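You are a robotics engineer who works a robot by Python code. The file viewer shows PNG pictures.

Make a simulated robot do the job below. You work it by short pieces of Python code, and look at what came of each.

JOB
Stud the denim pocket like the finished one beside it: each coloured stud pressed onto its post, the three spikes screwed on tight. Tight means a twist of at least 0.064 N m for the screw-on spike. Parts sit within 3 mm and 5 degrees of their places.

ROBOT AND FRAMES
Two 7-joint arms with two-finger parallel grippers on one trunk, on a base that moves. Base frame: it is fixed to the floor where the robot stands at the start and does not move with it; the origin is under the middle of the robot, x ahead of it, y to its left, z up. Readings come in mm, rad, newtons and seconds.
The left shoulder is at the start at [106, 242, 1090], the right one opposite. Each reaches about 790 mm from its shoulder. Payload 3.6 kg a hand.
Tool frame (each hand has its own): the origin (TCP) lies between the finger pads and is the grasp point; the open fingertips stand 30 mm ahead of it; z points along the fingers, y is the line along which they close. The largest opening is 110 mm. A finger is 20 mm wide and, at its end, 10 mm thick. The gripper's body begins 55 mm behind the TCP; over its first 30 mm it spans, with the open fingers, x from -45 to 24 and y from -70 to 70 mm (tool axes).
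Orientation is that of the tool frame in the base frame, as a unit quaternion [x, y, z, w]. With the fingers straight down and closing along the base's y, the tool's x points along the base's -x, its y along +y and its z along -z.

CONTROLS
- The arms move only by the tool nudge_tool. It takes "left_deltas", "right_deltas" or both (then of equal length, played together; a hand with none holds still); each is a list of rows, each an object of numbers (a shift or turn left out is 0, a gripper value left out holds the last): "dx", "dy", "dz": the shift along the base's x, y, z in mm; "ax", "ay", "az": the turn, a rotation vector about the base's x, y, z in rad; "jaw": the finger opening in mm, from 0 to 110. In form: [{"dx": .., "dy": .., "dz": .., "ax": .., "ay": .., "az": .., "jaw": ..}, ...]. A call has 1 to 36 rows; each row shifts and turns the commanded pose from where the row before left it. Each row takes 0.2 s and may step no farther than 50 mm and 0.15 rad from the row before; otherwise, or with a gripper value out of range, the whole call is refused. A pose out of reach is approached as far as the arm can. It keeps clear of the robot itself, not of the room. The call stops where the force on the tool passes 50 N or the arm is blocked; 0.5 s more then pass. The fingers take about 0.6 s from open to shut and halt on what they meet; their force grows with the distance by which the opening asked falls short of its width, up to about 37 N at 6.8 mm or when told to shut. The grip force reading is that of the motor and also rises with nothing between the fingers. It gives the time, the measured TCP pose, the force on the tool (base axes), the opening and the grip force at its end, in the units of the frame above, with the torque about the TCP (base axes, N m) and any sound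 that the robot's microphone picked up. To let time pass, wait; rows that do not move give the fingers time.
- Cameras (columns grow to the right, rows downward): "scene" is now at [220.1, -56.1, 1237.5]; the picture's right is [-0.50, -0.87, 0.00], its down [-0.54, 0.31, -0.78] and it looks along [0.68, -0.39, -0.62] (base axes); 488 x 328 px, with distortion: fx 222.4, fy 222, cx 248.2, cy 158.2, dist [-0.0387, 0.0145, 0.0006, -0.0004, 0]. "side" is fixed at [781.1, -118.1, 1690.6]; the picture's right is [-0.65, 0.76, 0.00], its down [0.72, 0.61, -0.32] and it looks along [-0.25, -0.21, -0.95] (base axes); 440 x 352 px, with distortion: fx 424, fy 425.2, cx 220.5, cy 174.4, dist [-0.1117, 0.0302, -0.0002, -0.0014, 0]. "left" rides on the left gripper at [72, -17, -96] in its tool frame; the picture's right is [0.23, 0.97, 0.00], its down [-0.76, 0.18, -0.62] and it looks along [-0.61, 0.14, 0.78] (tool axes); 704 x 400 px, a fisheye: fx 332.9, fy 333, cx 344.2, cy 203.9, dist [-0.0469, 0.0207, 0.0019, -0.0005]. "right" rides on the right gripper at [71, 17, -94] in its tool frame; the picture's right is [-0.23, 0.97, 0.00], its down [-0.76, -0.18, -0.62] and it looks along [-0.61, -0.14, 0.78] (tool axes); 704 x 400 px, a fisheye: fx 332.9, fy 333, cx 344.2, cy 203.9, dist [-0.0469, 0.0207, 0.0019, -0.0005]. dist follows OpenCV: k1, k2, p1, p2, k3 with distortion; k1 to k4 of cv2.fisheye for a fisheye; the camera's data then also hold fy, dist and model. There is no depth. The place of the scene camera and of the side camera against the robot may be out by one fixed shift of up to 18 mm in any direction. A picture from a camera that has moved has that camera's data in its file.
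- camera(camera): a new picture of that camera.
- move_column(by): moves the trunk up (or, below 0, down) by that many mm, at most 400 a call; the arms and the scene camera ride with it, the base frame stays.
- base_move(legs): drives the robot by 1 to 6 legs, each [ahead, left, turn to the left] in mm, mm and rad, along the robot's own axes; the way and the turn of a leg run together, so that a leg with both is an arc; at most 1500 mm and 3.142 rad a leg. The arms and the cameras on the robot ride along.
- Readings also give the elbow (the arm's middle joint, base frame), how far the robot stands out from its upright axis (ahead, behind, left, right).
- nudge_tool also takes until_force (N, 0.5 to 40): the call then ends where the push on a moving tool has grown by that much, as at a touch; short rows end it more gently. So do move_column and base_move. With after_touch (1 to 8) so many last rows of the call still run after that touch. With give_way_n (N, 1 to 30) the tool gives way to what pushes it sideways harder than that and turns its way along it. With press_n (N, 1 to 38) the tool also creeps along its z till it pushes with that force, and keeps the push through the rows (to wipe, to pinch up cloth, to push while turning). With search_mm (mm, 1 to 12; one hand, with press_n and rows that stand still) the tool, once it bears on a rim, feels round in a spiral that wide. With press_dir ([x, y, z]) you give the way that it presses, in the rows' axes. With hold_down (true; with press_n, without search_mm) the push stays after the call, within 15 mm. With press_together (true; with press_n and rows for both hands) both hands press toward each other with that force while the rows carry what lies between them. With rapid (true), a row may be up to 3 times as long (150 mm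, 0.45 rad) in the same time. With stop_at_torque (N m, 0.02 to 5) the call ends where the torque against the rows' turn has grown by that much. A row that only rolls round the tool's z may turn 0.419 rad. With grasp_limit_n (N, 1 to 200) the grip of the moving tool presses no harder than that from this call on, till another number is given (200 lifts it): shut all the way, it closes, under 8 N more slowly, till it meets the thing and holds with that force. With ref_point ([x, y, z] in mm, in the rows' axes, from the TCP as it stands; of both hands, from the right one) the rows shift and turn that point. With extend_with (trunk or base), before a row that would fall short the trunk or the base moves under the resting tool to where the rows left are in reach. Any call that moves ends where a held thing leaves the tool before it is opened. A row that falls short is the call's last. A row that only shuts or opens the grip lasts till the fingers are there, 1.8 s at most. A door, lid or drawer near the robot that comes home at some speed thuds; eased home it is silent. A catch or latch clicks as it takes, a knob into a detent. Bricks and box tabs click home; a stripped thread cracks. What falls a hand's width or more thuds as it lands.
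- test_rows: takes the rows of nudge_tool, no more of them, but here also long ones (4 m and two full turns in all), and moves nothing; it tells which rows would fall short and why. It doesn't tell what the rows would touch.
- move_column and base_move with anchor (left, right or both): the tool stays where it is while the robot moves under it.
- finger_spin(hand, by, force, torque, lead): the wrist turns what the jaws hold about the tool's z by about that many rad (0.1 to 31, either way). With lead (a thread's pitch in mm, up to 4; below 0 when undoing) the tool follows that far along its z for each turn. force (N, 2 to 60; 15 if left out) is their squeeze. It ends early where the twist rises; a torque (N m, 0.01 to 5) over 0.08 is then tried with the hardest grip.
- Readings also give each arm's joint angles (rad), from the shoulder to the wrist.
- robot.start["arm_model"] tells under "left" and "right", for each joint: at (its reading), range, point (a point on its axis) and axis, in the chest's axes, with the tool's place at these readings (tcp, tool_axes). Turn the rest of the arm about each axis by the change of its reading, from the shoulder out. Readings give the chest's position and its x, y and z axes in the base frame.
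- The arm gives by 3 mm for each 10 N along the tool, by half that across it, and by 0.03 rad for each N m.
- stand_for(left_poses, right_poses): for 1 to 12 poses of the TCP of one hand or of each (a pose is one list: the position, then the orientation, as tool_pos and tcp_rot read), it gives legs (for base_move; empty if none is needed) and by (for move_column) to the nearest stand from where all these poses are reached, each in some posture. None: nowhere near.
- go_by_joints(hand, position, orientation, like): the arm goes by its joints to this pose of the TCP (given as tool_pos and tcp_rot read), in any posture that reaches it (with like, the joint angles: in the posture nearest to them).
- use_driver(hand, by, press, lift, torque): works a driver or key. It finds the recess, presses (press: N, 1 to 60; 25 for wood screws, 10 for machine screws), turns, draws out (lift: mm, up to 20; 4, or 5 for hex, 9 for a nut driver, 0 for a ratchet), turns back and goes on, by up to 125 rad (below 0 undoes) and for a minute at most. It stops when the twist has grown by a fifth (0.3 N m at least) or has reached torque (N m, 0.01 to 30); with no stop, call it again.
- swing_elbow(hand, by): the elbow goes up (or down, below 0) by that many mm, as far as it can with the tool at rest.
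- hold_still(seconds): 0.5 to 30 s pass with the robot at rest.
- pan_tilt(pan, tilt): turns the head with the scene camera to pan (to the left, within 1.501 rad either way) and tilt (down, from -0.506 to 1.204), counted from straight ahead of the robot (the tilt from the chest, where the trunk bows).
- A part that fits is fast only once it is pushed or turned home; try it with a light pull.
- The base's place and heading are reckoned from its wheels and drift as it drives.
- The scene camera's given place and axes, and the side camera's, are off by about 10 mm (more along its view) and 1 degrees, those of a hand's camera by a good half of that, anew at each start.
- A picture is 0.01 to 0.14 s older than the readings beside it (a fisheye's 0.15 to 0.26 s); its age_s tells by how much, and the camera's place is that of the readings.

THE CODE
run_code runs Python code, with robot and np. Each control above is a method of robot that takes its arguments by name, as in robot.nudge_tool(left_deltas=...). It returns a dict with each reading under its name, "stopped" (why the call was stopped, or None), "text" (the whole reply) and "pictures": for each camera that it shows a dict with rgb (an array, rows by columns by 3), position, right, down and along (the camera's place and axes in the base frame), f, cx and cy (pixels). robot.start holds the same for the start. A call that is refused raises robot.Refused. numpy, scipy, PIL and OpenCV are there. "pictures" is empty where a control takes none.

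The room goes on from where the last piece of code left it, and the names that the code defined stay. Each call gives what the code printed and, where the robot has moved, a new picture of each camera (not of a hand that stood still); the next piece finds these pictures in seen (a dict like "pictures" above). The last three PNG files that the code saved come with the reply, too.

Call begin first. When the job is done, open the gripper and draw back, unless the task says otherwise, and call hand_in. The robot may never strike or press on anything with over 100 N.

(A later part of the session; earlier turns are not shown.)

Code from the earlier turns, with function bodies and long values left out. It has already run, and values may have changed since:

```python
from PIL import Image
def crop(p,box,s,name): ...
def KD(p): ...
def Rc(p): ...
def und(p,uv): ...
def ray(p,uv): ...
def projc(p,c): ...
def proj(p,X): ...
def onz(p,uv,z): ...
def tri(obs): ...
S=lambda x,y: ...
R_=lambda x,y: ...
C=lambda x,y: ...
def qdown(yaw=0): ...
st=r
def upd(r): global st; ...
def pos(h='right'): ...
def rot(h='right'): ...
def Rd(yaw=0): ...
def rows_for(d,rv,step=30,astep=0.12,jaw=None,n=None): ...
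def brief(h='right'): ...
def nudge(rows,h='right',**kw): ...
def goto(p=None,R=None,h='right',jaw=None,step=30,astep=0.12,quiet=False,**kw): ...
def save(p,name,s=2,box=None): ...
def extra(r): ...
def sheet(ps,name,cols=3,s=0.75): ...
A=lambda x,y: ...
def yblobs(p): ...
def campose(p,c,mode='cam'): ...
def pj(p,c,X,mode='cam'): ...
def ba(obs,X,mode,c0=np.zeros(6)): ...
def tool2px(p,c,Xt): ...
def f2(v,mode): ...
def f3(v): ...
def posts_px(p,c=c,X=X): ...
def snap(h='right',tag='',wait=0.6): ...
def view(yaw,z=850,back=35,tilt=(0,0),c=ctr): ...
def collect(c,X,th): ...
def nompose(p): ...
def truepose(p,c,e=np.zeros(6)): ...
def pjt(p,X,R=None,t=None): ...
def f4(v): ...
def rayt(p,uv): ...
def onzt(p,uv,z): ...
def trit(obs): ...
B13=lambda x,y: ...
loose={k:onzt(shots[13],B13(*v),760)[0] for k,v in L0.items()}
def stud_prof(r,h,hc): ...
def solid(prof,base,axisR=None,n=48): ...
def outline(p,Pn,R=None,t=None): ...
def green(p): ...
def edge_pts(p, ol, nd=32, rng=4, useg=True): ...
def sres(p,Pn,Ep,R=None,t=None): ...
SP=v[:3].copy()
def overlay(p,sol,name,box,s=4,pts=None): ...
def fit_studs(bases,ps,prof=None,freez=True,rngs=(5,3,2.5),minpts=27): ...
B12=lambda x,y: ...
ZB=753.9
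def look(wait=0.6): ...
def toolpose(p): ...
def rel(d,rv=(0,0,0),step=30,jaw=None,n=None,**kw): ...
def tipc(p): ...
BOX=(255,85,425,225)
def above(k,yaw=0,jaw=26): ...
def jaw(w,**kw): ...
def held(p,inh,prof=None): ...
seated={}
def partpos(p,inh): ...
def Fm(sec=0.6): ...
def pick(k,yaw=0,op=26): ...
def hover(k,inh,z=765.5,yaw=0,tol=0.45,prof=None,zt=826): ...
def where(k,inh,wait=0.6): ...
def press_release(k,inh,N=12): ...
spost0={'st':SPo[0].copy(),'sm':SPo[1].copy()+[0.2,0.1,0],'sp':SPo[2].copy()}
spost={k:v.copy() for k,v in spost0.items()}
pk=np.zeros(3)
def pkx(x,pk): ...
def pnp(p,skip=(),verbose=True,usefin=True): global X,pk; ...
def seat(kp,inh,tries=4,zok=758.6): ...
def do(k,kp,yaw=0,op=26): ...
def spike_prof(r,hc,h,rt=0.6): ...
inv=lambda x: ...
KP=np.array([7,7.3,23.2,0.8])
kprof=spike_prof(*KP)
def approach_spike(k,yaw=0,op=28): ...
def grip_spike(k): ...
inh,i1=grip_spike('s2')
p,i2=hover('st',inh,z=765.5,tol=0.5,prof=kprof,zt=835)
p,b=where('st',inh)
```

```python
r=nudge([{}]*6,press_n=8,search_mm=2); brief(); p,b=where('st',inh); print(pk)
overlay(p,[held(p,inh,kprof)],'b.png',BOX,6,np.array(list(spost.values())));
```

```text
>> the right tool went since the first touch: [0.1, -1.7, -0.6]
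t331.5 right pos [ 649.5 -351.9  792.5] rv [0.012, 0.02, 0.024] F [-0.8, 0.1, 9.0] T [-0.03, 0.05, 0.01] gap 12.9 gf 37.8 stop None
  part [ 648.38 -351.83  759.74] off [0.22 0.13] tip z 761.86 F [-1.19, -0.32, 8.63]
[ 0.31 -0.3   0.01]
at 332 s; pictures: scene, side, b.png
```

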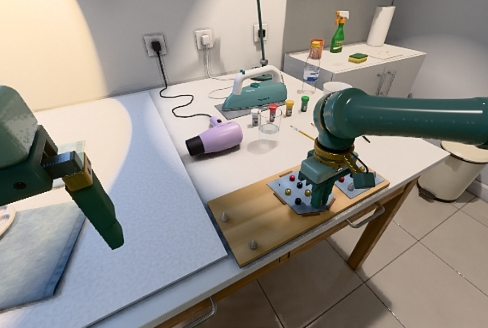

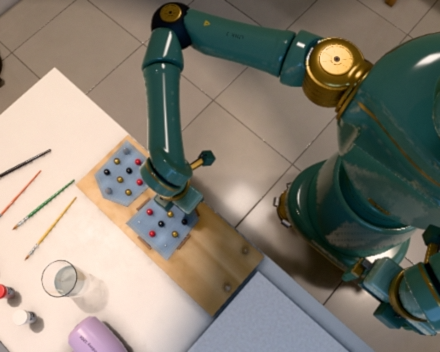

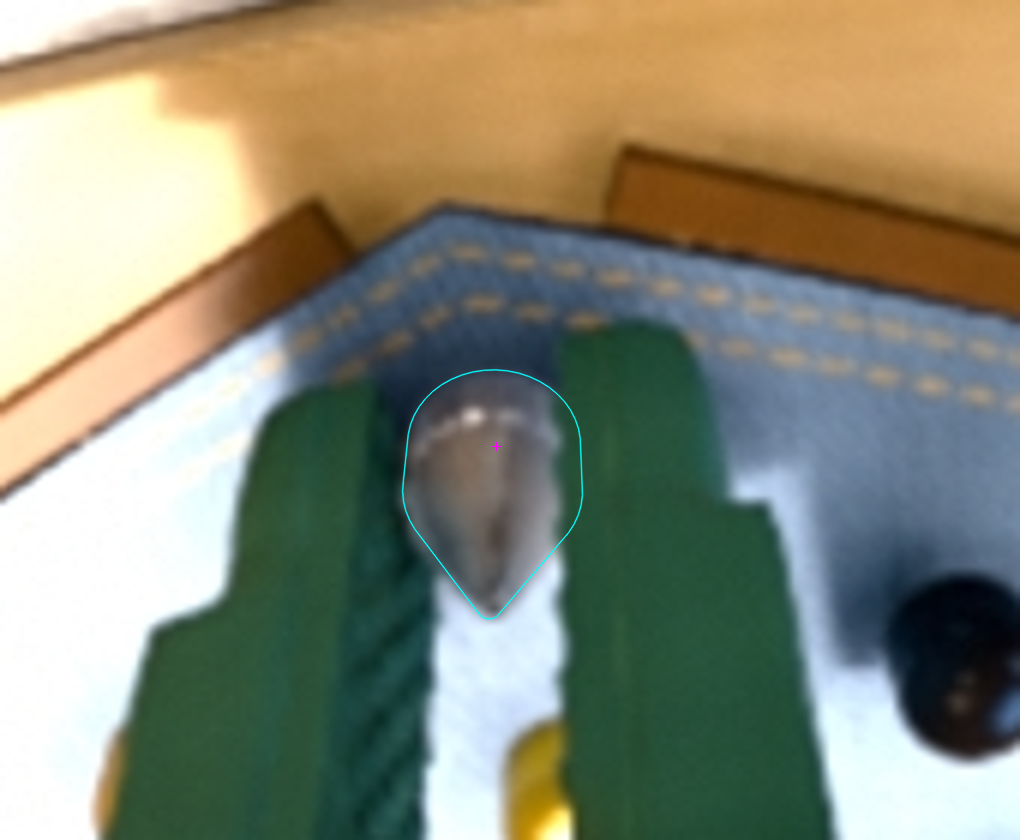

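```python
e=(toolpose(p)[0]*Rd(0).inv()).as_rotvec(); print(e.tolist())
rel([0,0,2.0],rv=-e,n=3,ref_point=[0,0,-32]); p,b=where('st',inh); brief()
for d in [(0,2.5,0),(0,-2.5,0),(0,-2.5,0),(0,2.5,0),(2.5,0,0),(-2.5,0,0),(-2.5,0,0),(2.5,0,0)]:
    rel(d,n=3); print(d,end=''); p,b=where('st',inh); print('      pk',np.round(pk,3).tolist())
```

```text
[0.009993318194773776, 0.019563310543725145, 0.02486548737879862]
  part [ 648.53 -351.81  759.53] off [0.   0.12] tip z 761.66 F [0.0, -1.3, 6.36]
t333.4 right pos [ 649.1 -351.5  792.5] rv [0.0, -0.002, -0.02] F [0.2, -2.0, 5.3] T [-0.01, 0.03, -0.02] gap 12.9 gf 36.6 stop None
(0, 2.5, 0)  part [ 648.41 -351.19  759.26] off [-0.09 -0.07] tip z 761.39 F [-0.61, -4.27, 6.6]
      pk [0.037, 0.125, 0.012]
(0, -2.5, 0)  part [ 648.42 -351.14  759.21] off [-0.08 -0.08] tip z 761.34 F [-0.03, 1.5, 3.82]
      pk [0.061, 0.151, 0.012]
(0, -2.5, 0)  part [ 648.28 -351.88  759.27] off [-0.14  0.04] tip z 761.40 F [0.09, 6.59, 3.17]
      pk [-0.144, -0.306, 0.015]
(0, 2.5, 0)  part [ 648.52 -352.23  758.97] off [-0.44  0.01] tip z 761.10 F [-1.12, -0.05, 4.12]
      pk [-0.205, -0.595, 0.016]
(2.5, 0, 0)  part [ 648.69 -352.27  759.07] off [-0.47  0.03] tip z 761.20 F [-6.5, -0.22, 4.6]
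      pk [-0.06, -0.648, 0.016]
(-2.5, 0, 0)  part [ 648.78 -352.41  758.84] off [-0.55  0.  ] tip z 760.97 F [-0.89, -0.08, 4.49]
      pk [-0.055, -0.788, 0.016]
(-2.5, 0, 0)  part [ 648.2  -352.17  759.09] off [-0.02 -0.08] tip z 761.23 F [4.2, 0.08, 3.64]
      pk [-0.105, -0.649, 0.016]
(2.5, 0, 0)  part [ 648.19 -352.19  758.96] off [-0.18 -0.1 ] tip z 761.09 F [0.05, -0.12, 4.75]
      pk [-0.273, -0.638, 0.017]
at 344 s; pictures: scene, side
```

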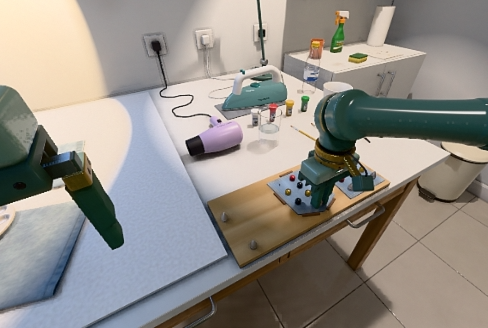

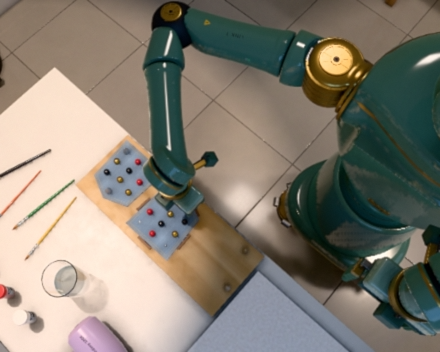

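```python
r=nudge([{'az':-0.15}]*10,press_n=4,stop_at_torque=0.1); brief(); p,b=where('st',inh); brief()
overlay(p,[held(p,inh,kprof)],'b.png',BOX,6,np.array(list(spost.values())));
```

```text
t346.9 right pos [ 649.6 -353.6  791.7] rv [0.002, 0.002, -1.517] F [-1.0, -0.2, 3.5] T [0.01, -0.03, -0.01] gap 12.9 gf 36.6 stop None
  part [ 648.3  -352.48  758.67] off [ 0.21 -0.33] tip z 760.80 F [-1.45, -0.08, 3.94]
t347.5 right pos [ 649.7 -353.6  791.7] rv [0.002, 0.002, -1.517] F [-1.2, 0.0, 3.3] T [-0.02, -0.01, 0.03] gap 12.9 gf 36.6 stop None
at 347 s; pictures: scene, right, side, b.png
```

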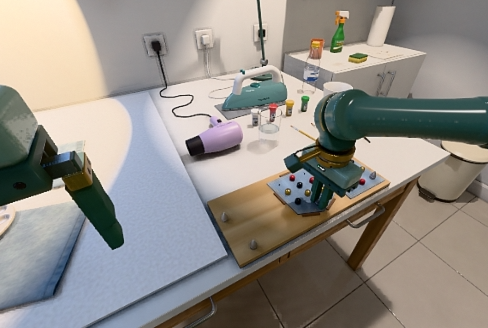

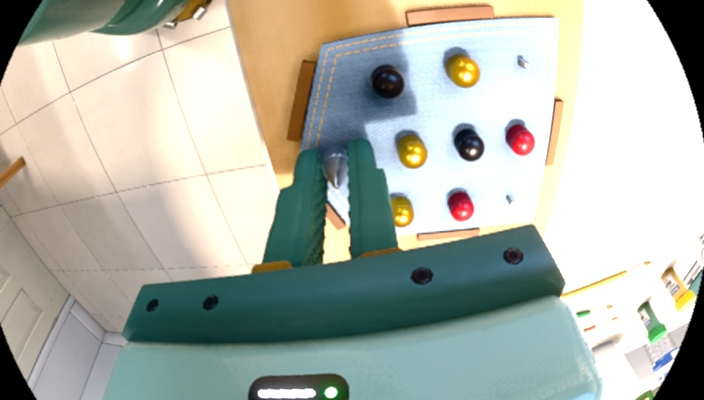

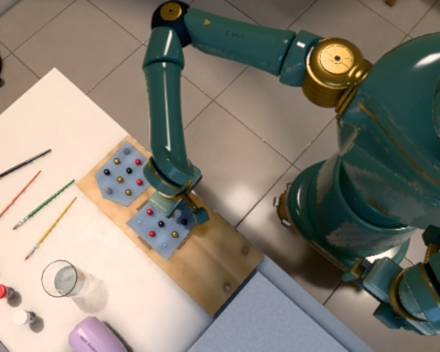

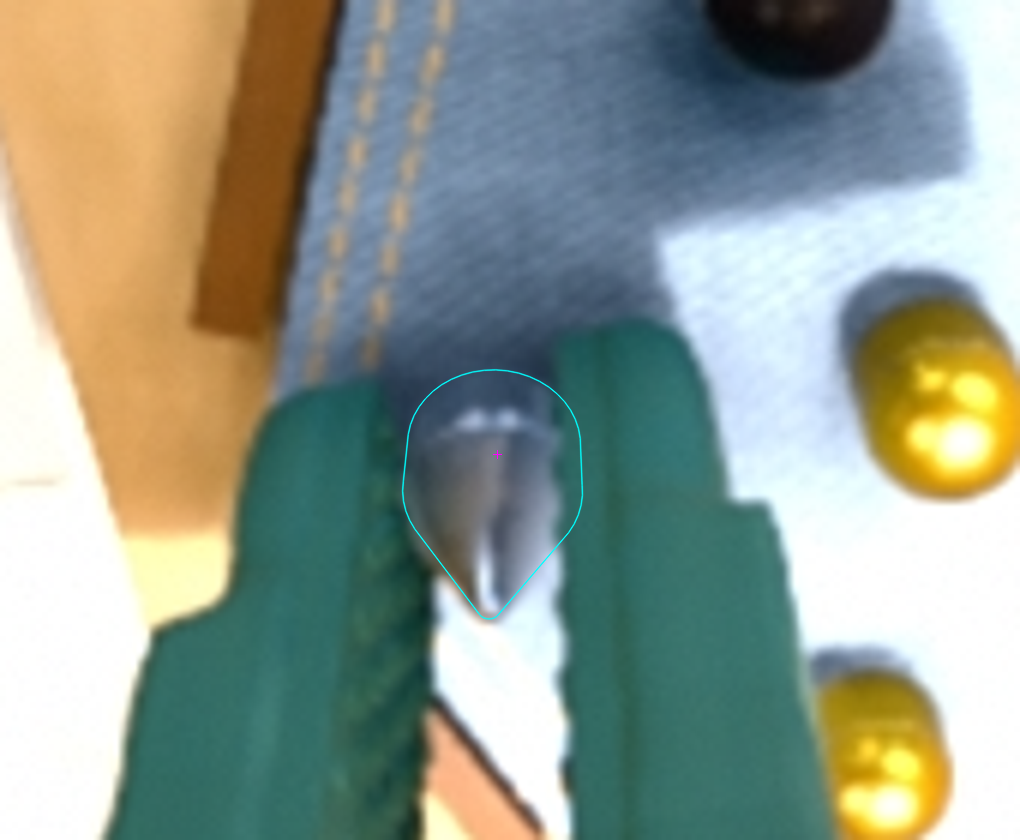

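```python
rel([0,0,1.0]); jaw(21)
def centre(kp,z,yaw=None,tol=0.5,n=3):
    for it in range(n+1):
        p=pnp(look(),verbose=False); Rt,t=toolpose(p); zax=Rt.apply([0,0,1]); tilt=np.cross(zax,[0,0,-1])
        d=np.r_[spost[kp][:2],z]-(t+Rt.apply([0,0.2,30])); print('  centre off',d,'tilt',np.round(tilt,3).tolist())
        if (np.linalg.norm(d[:2])<tol and abs(d[2])<0.7 and np.linalg.norm(tilt)<0.012) or it==n: break
        rel(d*0.75,rv=tilt*0.8,ref_point=[0,0,-30])
    return p
nudge([{'az':0.3}]*5); p=centre('st',760.6)
overlay(p,[solid(kprof,np.r_[spost['st'][:2],758.7])],'a.png',BOX,5)
r=upd(robot.finger_spin(hand='right',by=6.28,force=15,lead=0.5,torque=0.08)); extra(r); brief()
p=pnp(look()); print(tipc(p))
overlay(p,[solid(kprof,np.r_[spost['st'][:2],758.2])],'b.png',BOX,5);
```

```text
centre off [-0.71  0.3  -0.59] tilt [-0.001, 0.003, 0.0]
  centre off [-0.48 -0.14  0.14] tilt [-0.001, 0.003, 0.0]
  >> fingers rolled: 6.283 | strokes: 3
t377.7 right pos [ 648.4 -350.9  790.2] rv [0.0, 0.0, -0.02] F [-0.2, -0.4, -0.3] T [-0.01, 0.0, -0.01] gap 22.2 gf 0.0 stop None
  pnp 0 5 pocket [0.4901, -0.6509, 0.02] post res []
[ 648.29 -350.85  760.28]
at 378 s; pictures: scene, right, side, a.png, b.png
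```

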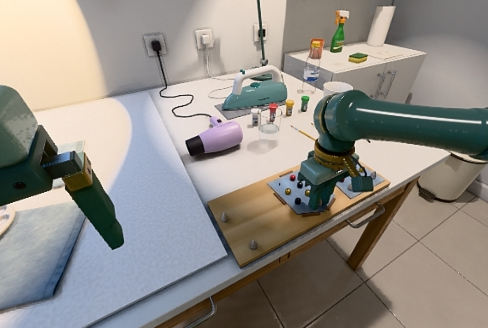

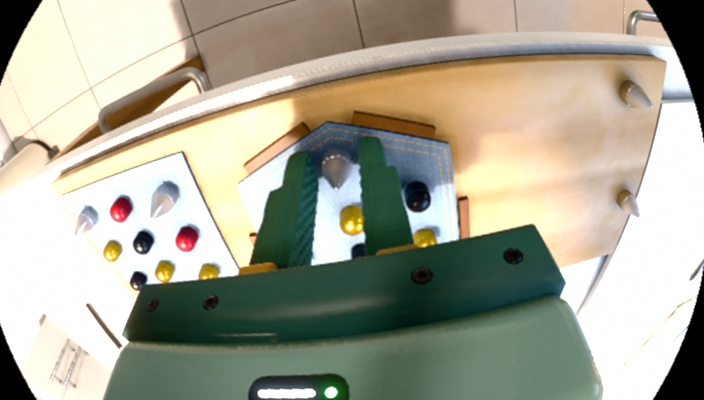

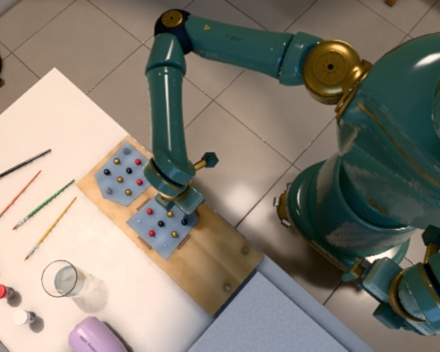

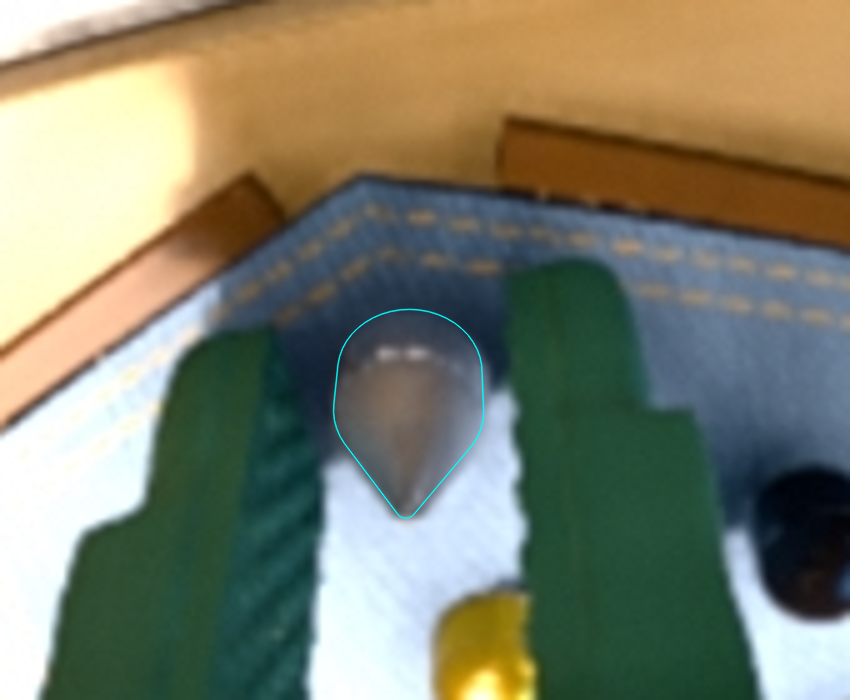

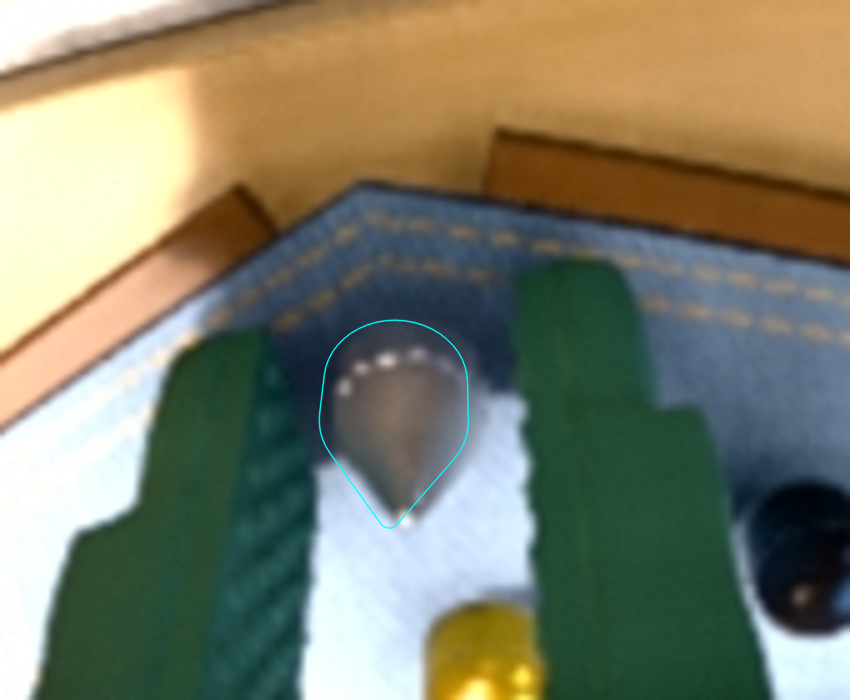

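```python
r=upd(robot.finger_spin(hand='right',by=12.6,force=15,lead=0.5,torque=0.08)); extra(r); brief()
p=pnp(look()); pnp(p); print(tipc(p))
overlay(p,[solid(kprof,np.r_[spost['st'][:2],757.2])]+[solid(stud_prof(*SP),b) for b in seated.values()],'b.png',(220,85,480,265),5);
```

```text
>> fingers rolled: 12.601 | strokes: 5
t422.0 right pos [ 650.2 -350.8  790.5] rv [-0.012, 0.008, -0.068] F [0.2, -0.5, 0.4] T [-0.01, -0.02, 0.01] gap 22.2 gf 0.1 stop None
  pnp 0 6 pocket [1.4656, -0.4606, 0.0158] post res []
  pnp 0 6 pocket [1.7368, -0.3815, 0.0141] post res []
[ 649.38 -351.44  760.45]
at 423 s; pictures: scene, side, b.png
```

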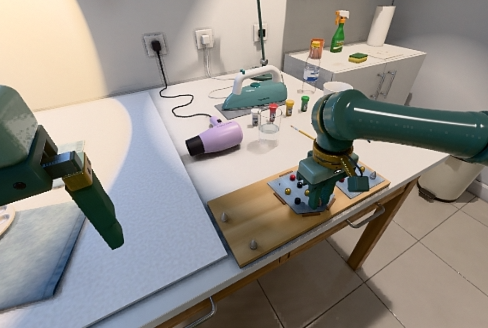

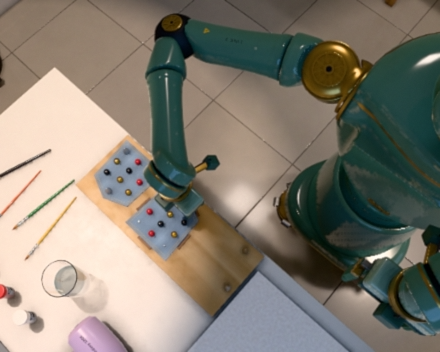

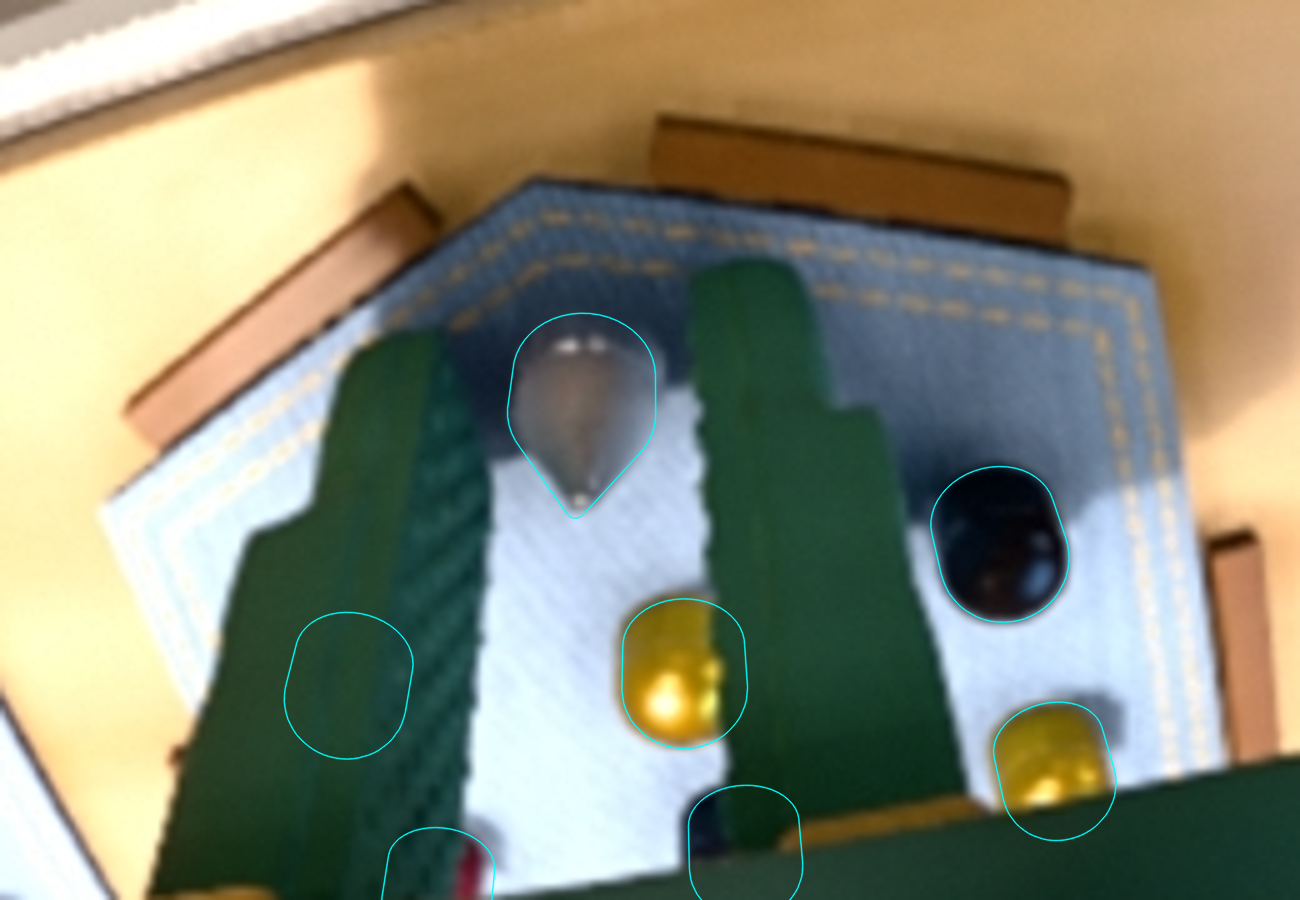

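```python
def twist(n=6):
    Ts=[];Fs=[]
    for i in range(n):
        r=nudge([{}]); Ts.append(r['right_torque']); Fs.append(r['right_wrist_force'])
    return np.mean(Ts,0),np.mean(Fs,0),np.std(Ts,0)[2]
def yaw_now(): return (rot()*Rd(0).inv()).as_rotvec()[2]
e=(toolpose(p)[0]*Rd(0).inv()).as_rotvec(); rel([0,0,-1],rv=[-e[0],-e[1],0],ref_point=[0,0,-30])
nudge([{'az':0.3}]*2); p=centre('st',759.3,n=2)
T0,F0,sd=twist(10); print('open',np.round(T0,3).tolist(),F0,sd)
jaw(0); T,F,sd=twist(); print('shut',np.round(T,3).tolist(),F,st['right_finger_gap'])
for i in range(10):
    nudge([{'az':-0.05}]); T,F,sd=twist(5); print('%.3f'%yaw_now(),np.round(T,3).tolist(),F)
    if T[2]-T0[2]>0.085: break
```

```text
centre off [ 0.62 -1.19  0.12] tilt [-0.002, 0.004, 0.0]
  centre off [ 0.03  0.07 -0.58] tilt [-0.002, 0.005, 0.0]
open [-0.003, -0.006, -0.004] [0.48 0.17 0.08] 0.022000000000000002
shut [0.027, 0.002, 0.0] [-0.42  0.68  0.15] 12.6
0.487 [0.006, 0.062, -0.026] [-1.88  0.42  0.08]
0.436 [0.006, 0.01, -0.002] [-0.76  0.64 -0.14]
0.387 [0.042, -0.002, 0.004] [-0.48  2.    0.32]
0.334 [-0.01, 0.03, -0.01] [-2.1   0.3  -0.36]
0.283 [-0.03, -0.008, 0.006] [-2.08  0.6   1.36]
0.233 [-0.002, 0.004, -0.014] [-1.96  0.36  1.56]
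0.184 [0.004, 0.004, 0.008] [-1.86  0.52  1.52]
0.136 [0.014, 0.042, 0.002] [-2.44  0.62  0.3 ]
0.088 [0.018, 0.04, 0.014] [-2.12  0.28  0.08]
0.038 [0.0, 0.064, 0.016] [-1.8   0.2  -0.28]
at 452 s; pictures: scene, right, side
```

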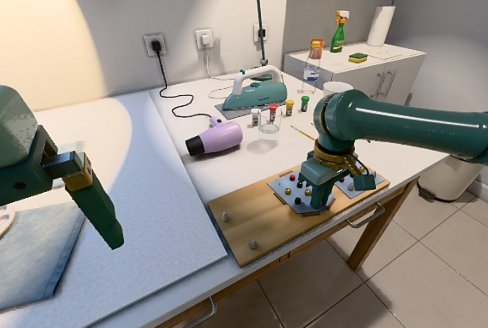

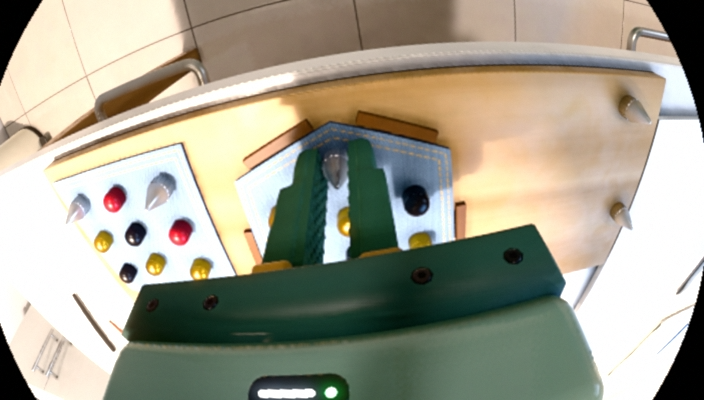

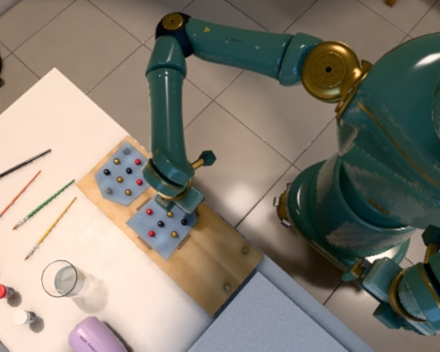

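```python
r=upd(robot.finger_spin(hand='right',by=9.4,force=15,lead=0.5,torque=0.08)); extra(r); brief()
p=pnp(look()); pnp(p); print(tipc(p))
overlay(p,[solid(kprof,np.r_[spost['st'][:2],757.2])]+[solid(stud_prof(*SP),b) for b in seated.values()],'b.png',(220,85,480,265),5);
```

```text
>> fingers rolled: 5.48 | strokes: 7 | stopped: the twist at the wrist rose to the torque asked for
t500.2 right pos [ 648.8 -351.7  789.5] rv [-0.003, 0.003, -3.132] F [-0.6, -0.3, -1.3] T [0.0, -0.04, 0.04] gap 21.9 gf 0.1 stop the twist at the wrist rose to the torque asked for
  pnp 0 12 pocket [0.5796, -0.2843, 0.0095] post res []
  pnp 0 12 pocket [0.4415, -0.1253, 0.0107] post res []
[ 647.97 -349.83  759.62]
at 501 s; pictures: scene, right, side, b.png
```

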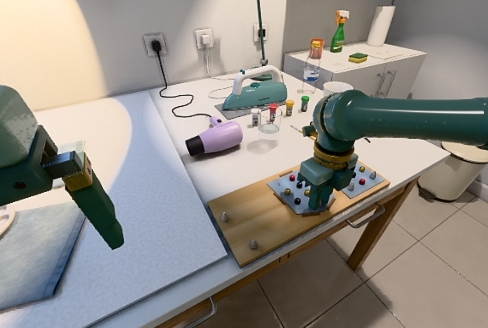

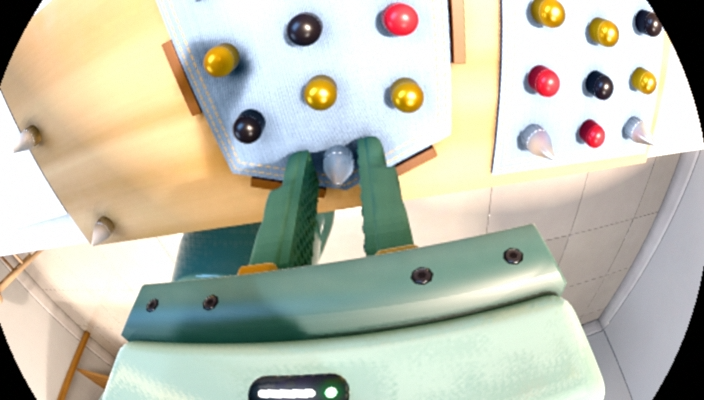

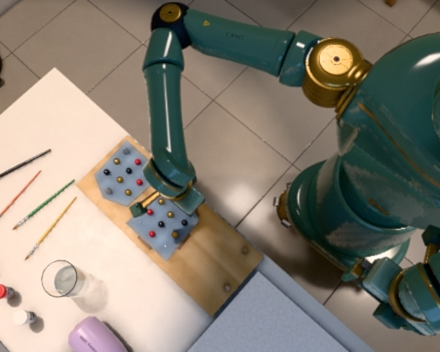

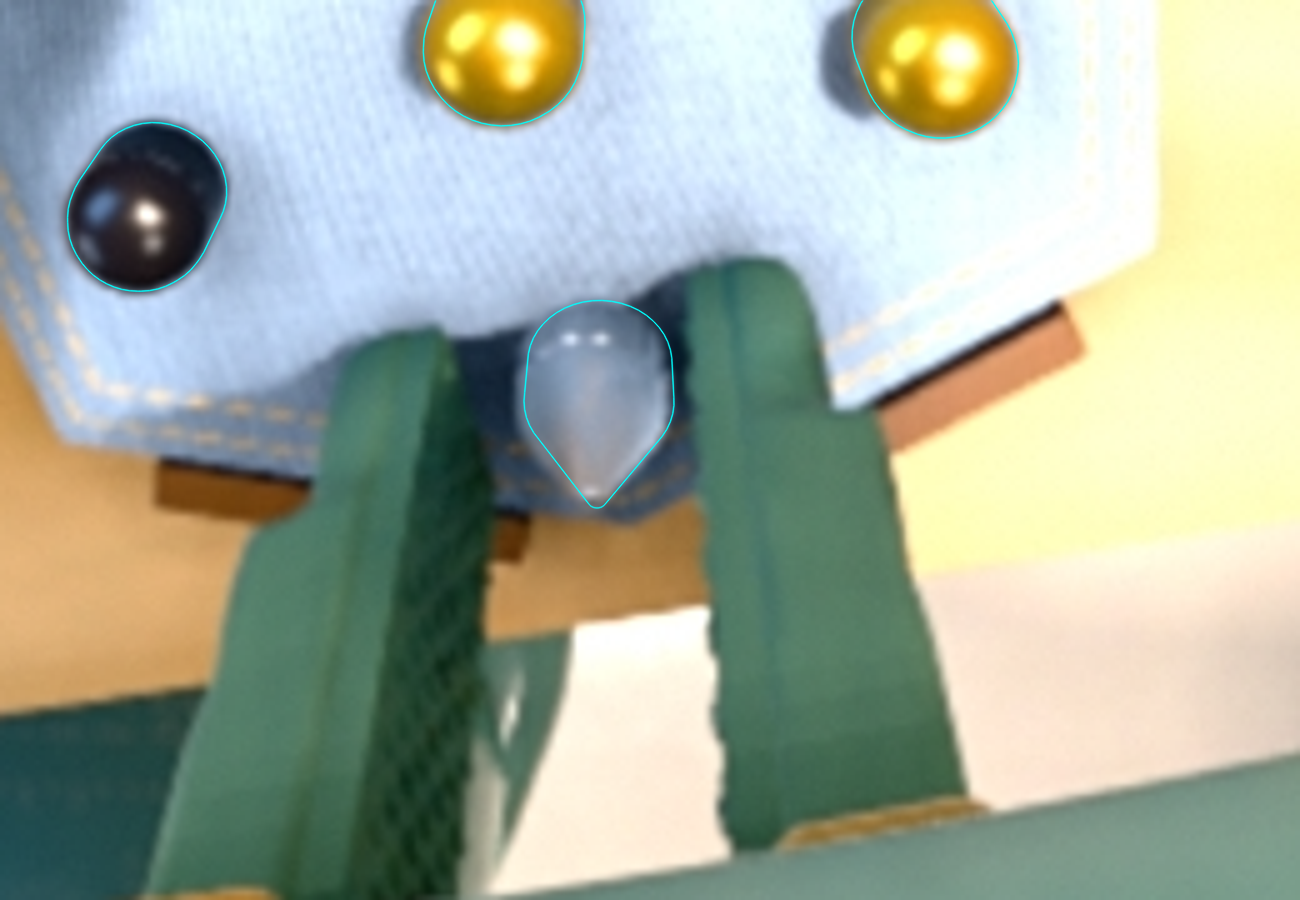

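```python
print(st['right_joint angles'])
def verify(goal=0.085,step=0.025,n=14):
    T0,F0,sd=twist(8); print('open',np.round(T0,3).tolist(),F0)
    jaw(0); T,F,sd=twist(5); print('shut',np.round(T,3).tolist(),F,st['right_finger_gap'])
    for i in range(n):
        nudge([{'az':-step}]); T,F,sd=twist(6); print('%.3f'%(-(i+1)*step),np.round(T,3).tolist(),F)
        if T[2]>goal-0.01:
            T2,F,sd=twist(10); T=(T*6+T2*10)/16; print('   mean of 16: %.3f'%T[2])
            if T[2]>goal: return True
    return False
print(verify())
```

```text
[1.796, 1.33, -1.559, 2.131, 2.068, -1.817, -1.775]
open [0.005, -0.004, 0.002] [-0.04  0.03  0.1 ]
shut [-0.014, -0.008, 0.016] [0.16 0.2  0.4 ] 13.0
-0.025 [0.025, 0.015, 0.078] [ 0.1   0.48 -0.13]
   mean of 16: 0.075
-0.050 [0.04, 0.007, 0.13] [-0.87  1.67  0.12]
   mean of 16: 0.099
True
at 516 s; pictures: scene, right, side
```

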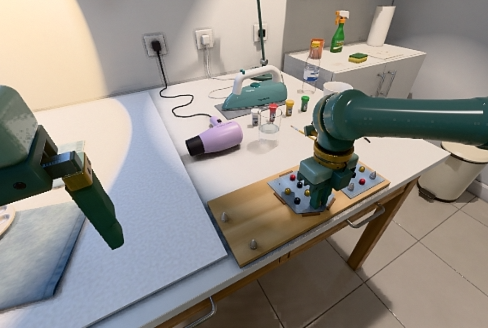

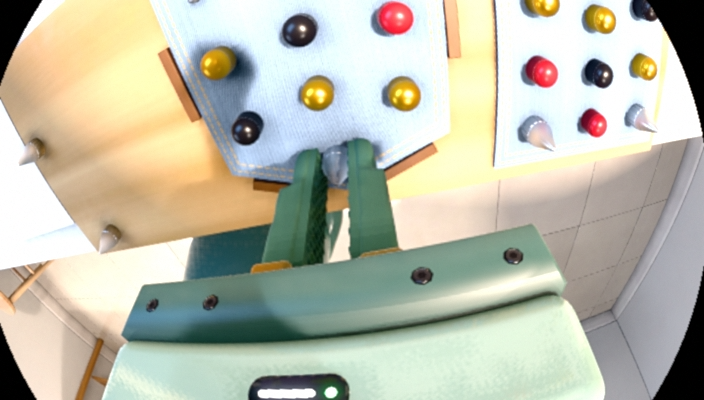

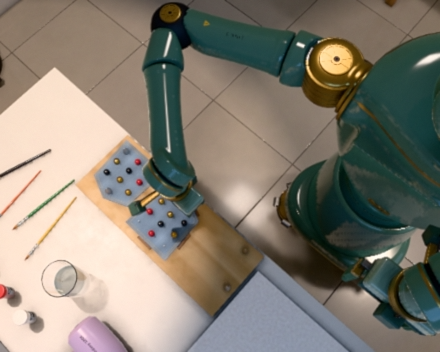

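```python
def leave():
    jaw(22); rel([0,0,12],step=6); rel([0,0,838-pos()[2]])
    dj=1.3-st['right_joint angles'][6]
    if abs(dj)>0.5:
        n=int(np.ceil(abs(dj)/0.35)); nudge([{'az':-dj/n}]*n)
    brief()
leave()
goto([690,-352,835],Rd(0),jaw=80,quiet=True); p=pnp(look()); pnp(p)
overlay(p,[solid(kprof,np.r_[spost['st'][:2],757.2])]+[solid(stud_prof(*SP),b) for b in seated.values()],'b.png',(220,0,480,220),5,np.array(list(spost.values())));
i0=approach_spike('s3')
inh,i1=grip_spike('s3')
p,i2=hover('sm',inh,z=765.5,tol=0.5,prof=kprof,zt=835)
r=nudge([{'dz':-0.7}]*18,until_force=3); p,b=where('sm',inh); brief()
Image.fromarray(np.hstack([i1,i2,overlay(p,[held(p,inh,kprof)],None,BOX,3,np.array(list(spost.values())))])).save('a.png')
```

```text
t520.5 right pos [ 649.7 -350.7  838.4] rv [-0.002, -0.002, 0.15] F [-0.4, -0.4, -0.1] T [-0.02, 0.02, 0.02] gap 21.7 gf 0.1 stop None
  pnp 0 14 pocket [0.5667, -0.5553, -0.0124] post res []
  pnp 0 14 pocket [0.6959, -0.6871, -0.0138] post res []
spike [ 724.4  -154.04  753.9 ] [ 723.99 -155.    753.9 ] tip [ 724.47 -153.87  770.64]
  at spike [ 723.56 -154.87  753.9 ] off [ 0.64 -1.79 -1.83]
  at spike [ 724.15 -154.42  753.9 ] off [-1.13 -0.32  0.9 ]
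  at spike [ 723.72 -154.57  753.9 ] off [ 0.03 -0.43  0.42]
t531.3 right pos [ 723.3 -154.9  785.7] rv [0.004, 0.0, 0.0] F [0.3, 0.0, -0.5] T [-0.04, 0.05, 0.01] gap 12.8 gf 36.9 stop None
  in hand [-0.14  0.34 31.51]
  pnp 0 13 pocket [0.7843, -0.7946, -0.0102] post res []
  part [ 740.66 -394.51  771.02] off [ 0.51 -0.72 -5.52] rv [-0.003, -0.002, -0.001]
  part [ 741.56 -394.79  765.1 ] off [-0.55 -0.11  0.4 ] rv [-0.004, -0.002, -0.0]
  part [ 741.48 -394.69  765.26] off [-0.54 -0.15  0.24] rv [-0.004, -0.002, 0.0]
  part [ 740.79 -395.51  765.51] off [ 0.27  0.39 -0.01] rv [-0.004, -0.003, -0.0]
  >> stopped in row 7 (right hand): the force on the tool changed by as much as was asked; the commanded pose now lies on the row's line, as far along as the tool got
  part [ 741.03 -394.98  760.45] off [ 0.31 -0.48] tip z 761.95 F [-0.23, 2.77, -2.74]
t542.1 right pos [ 741.1 -395.4  791.9] rv [0.0, -0.004, 0.0] F [-0.3, 2.3, -3.3] T [0.08, -0.04, 0.01] gap 12.8 gf 37.3 stop None
at 542 s; pictures: scene, right, side, b.png, a.png
```

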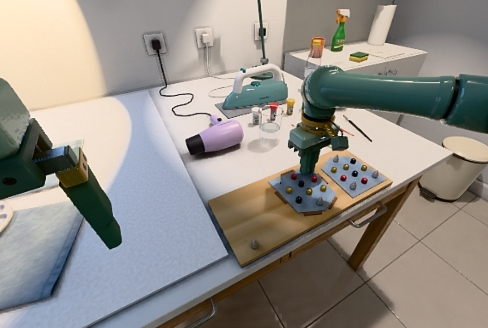

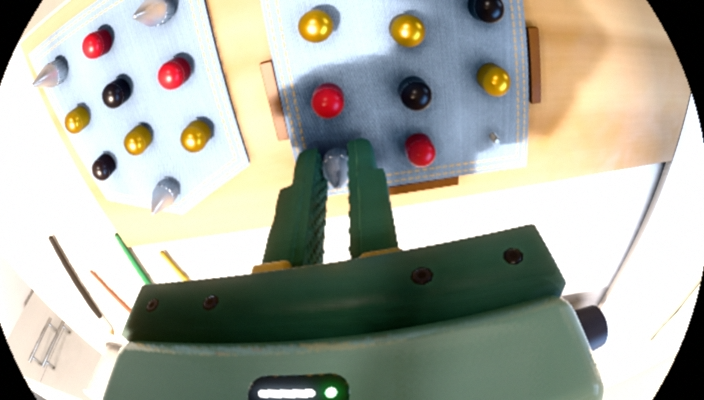

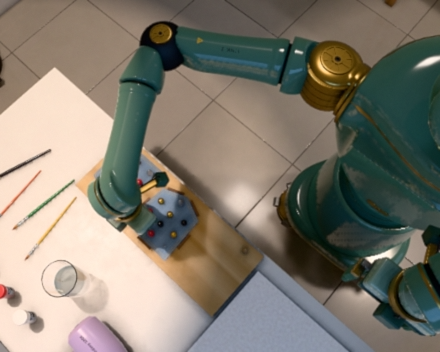

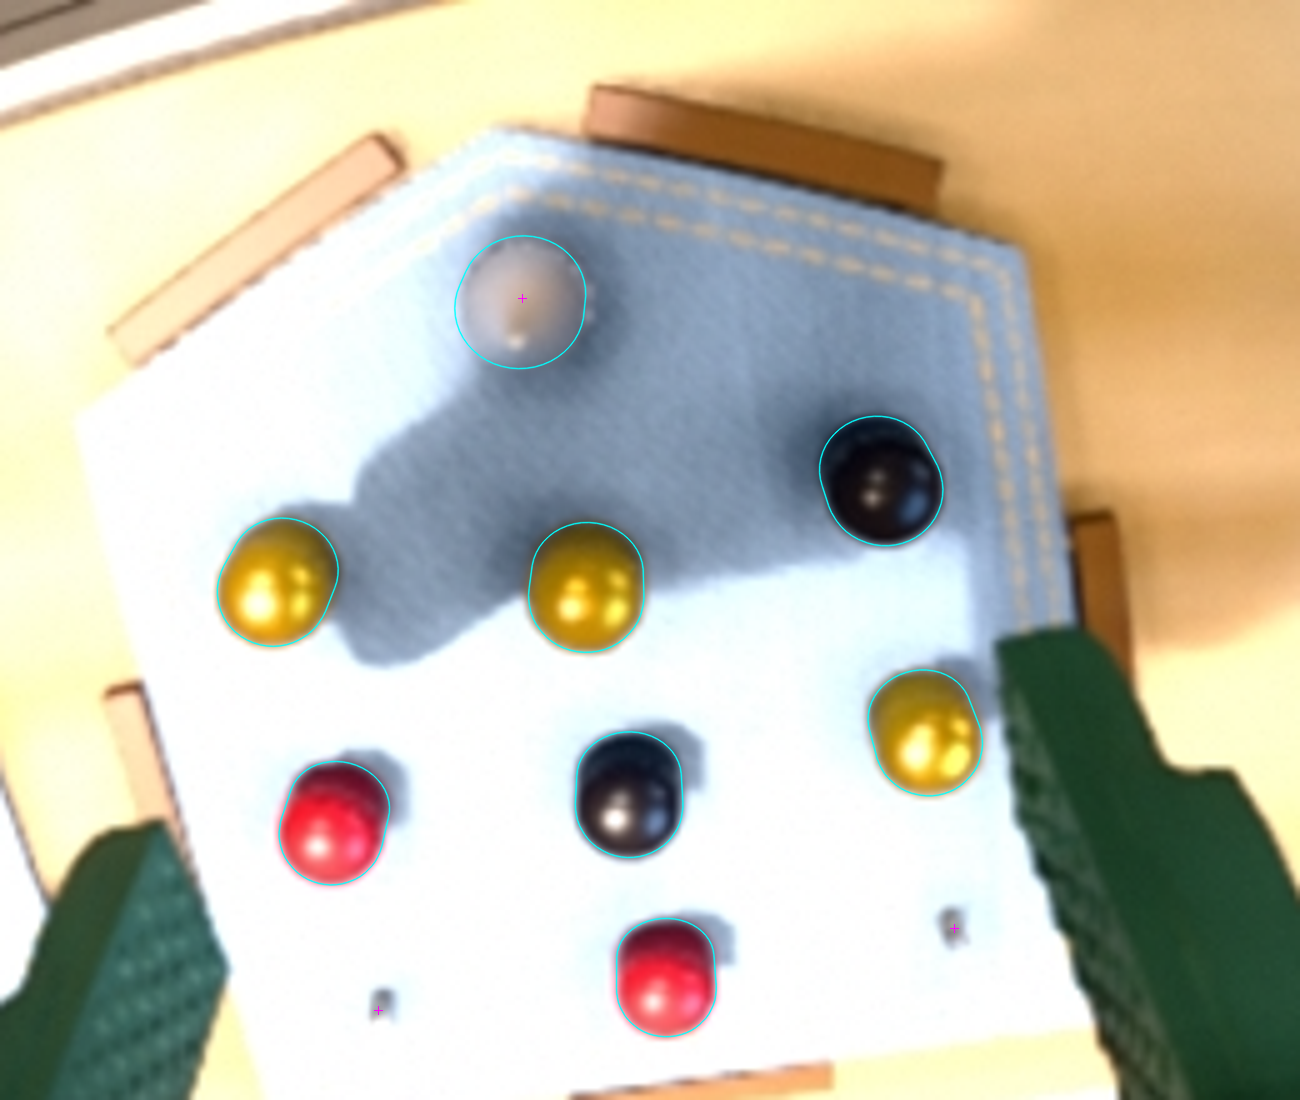

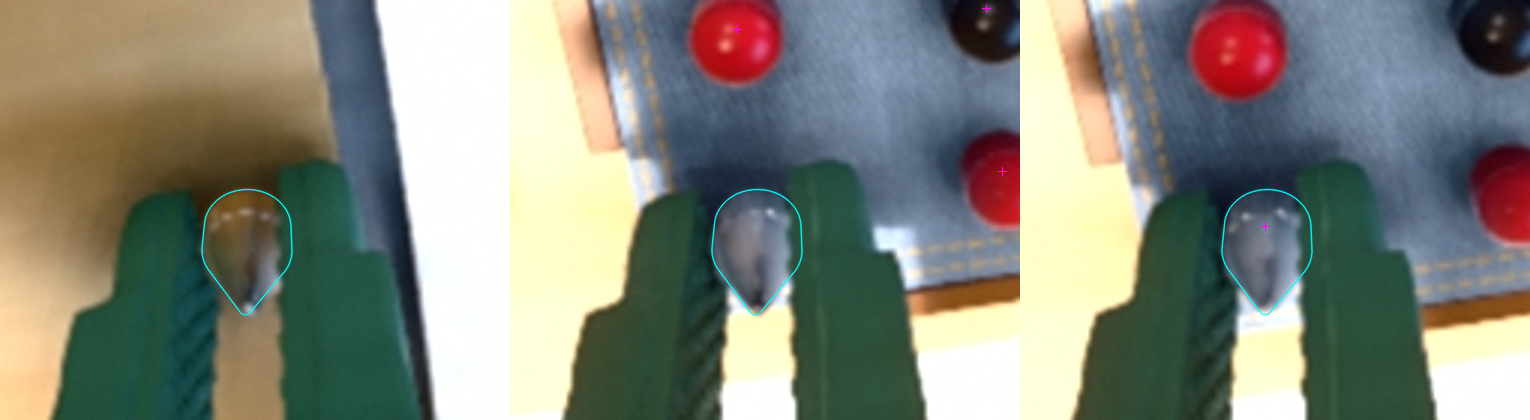

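```python
rel([0,1.0,-2.5],n=3); p,b=where('sm',inh); brief()
for d in [(0,2,0),(0,-2,0),(0,-2,0),(0,2,0),(2,0,0),(-2,0,0),(-2,0,0),(2,0,0)]:
    rel(d,n=3); print(d,end=''); p,b=where('sm',inh)
overlay(p,[held(p,inh,kprof)],'b.png',BOX,6,np.array(list(spost.values())));
```

```text
part [ 741.21 -394.98  760.09] off [ 0.25 -0.51] tip z 761.59 F [-0.87, 1.39, 0.83]
t543.3 right pos [ 741.3 -395.5  791.3] rv [0.002, 0.0, 0.0] F [-0.7, 1.9, 1.3] T [0.13, 0.05, 0.04] gap 12.8 gf 37.0 stop None
(0, 2, 0)  part [ 741.21 -393.98  759.86] off [ 0.23 -0.5 ] tip z 761.36 F [-0.21, -1.62, 1.45]
(0, -2, 0)  part [ 741.88 -395.02  759.78] off [ 0.18 -0.51] tip z 761.28 F [-1.01, 2.1, 1.72]
(0, -2, 0)  part [ 741.92 -395.48  759.82] off [ 0.18 -0.49] tip z 761.32 F [-1.06, 6.08, 0.96]
(0, 2, 0)  part [ 741.95 -395.57  759.8 ] off [ 0.2  -0.49] tip z 761.31 F [-0.17, 2.9, 1.7]
(2, 0, 0)  part [ 741.99 -395.34  759.81] off [ 0.19 -0.51] tip z 761.31 F [-4.3, 1.64, -0.18]
(-2, 0, 0)  part [ 741.68 -395.37  759.99] off [ 0.23 -0.49] tip z 761.50 F [1.41, 1.04, -0.83]
(-2, 0, 0)  part [ 740.36 -394.96  759.8 ] off [ 0.21 -0.5 ] tip z 761.31 F [2.93, 1.5, -0.64]
(2, 0, 0)  part [ 740.25 -394.7   759.78] off [ 0.2 -0.5] tip z 761.29 F [0.04, 2.31, 1.28]
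at 554 s; pictures: scene, side, b.png
```

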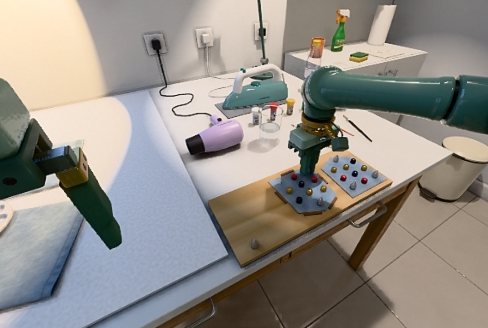

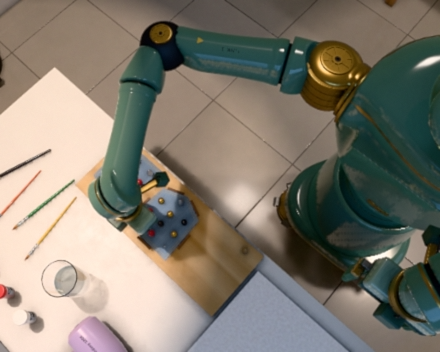

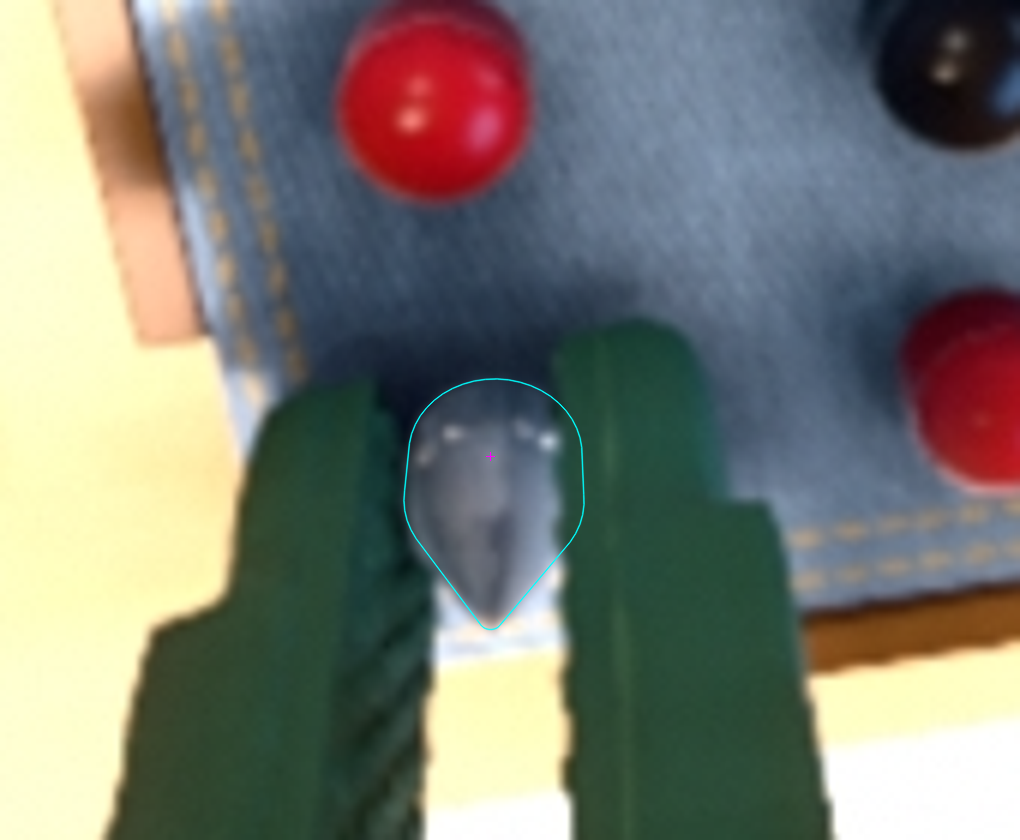

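```python
spost0['sm']+=[-0.2,0.5,0]
rel([0.3,1.0,0])
def start_thread(kp,inh):
    r=nudge([{'az':-0.15}]*10,press_n=4,stop_at_torque=0.1); p,b=where(kp,inh); brief()
    rel([0,0,1.0]); jaw(21); nudge([{'az':0.3}]*5); p=centre(kp,760.6,n=3)
    return overlay(p,[solid(kprof,np.r_[spost[kp][:2],759])],None,BOX,4)
def spin(kp,by):
    r=upd(robot.finger_spin(hand='right',by=by,force=15,lead=0.5,torque=0.08)); extra(r); brief()
    p=pnp(look()); pnp(p,verbose=False); print('tip',tipc(p),'post',spost[kp])
    return overlay(p,[solid(kprof,np.r_[spost[kp][:2],757.2])]+[solid(stud_prof(*SP),b) for b in seated.values()],None,BOX,4)
i1=start_thread('sm',inh); i2=spin('sm',9.4)
Image.fromarray(np.hstack([i1,i2])).save('a.png')
```

```text
part [ 740.63 -394.71  759.35] off [ 0.08 -0.25] tip z 760.85 F [1.72, 0.73, 3.35]
t557.9 right pos [ 741.8 -395.3  791. ] rv [-0.004, -0.004, -1.501] F [1.5, -0.3, 3.8] T [-0.02, 0.01, 0.04] gap 12.8 gf 36.9 stop None
  centre off [ 0.22 -0.41 -0.13] tilt [-0.001, 0.002, 0.0]
  >> fingers rolled: 9.407 | strokes: 5
t596.0 right pos [ 740.2 -395.   790.8] rv [-0.004, 0.0, 0.014] F [-0.4, 0.8, -0.8] T [-0.01, 0.0, -0.01] gap 22.1 gf 0.0 stop None
  pnp 0 13 pocket [0.1104, -0.4557, -0.0201] post res []
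tip [ 739.84 -395.35  761.05] post [ 739.89 -394.54  759.5 ]
at 597 s; pictures: scene, right, side, a.png
```

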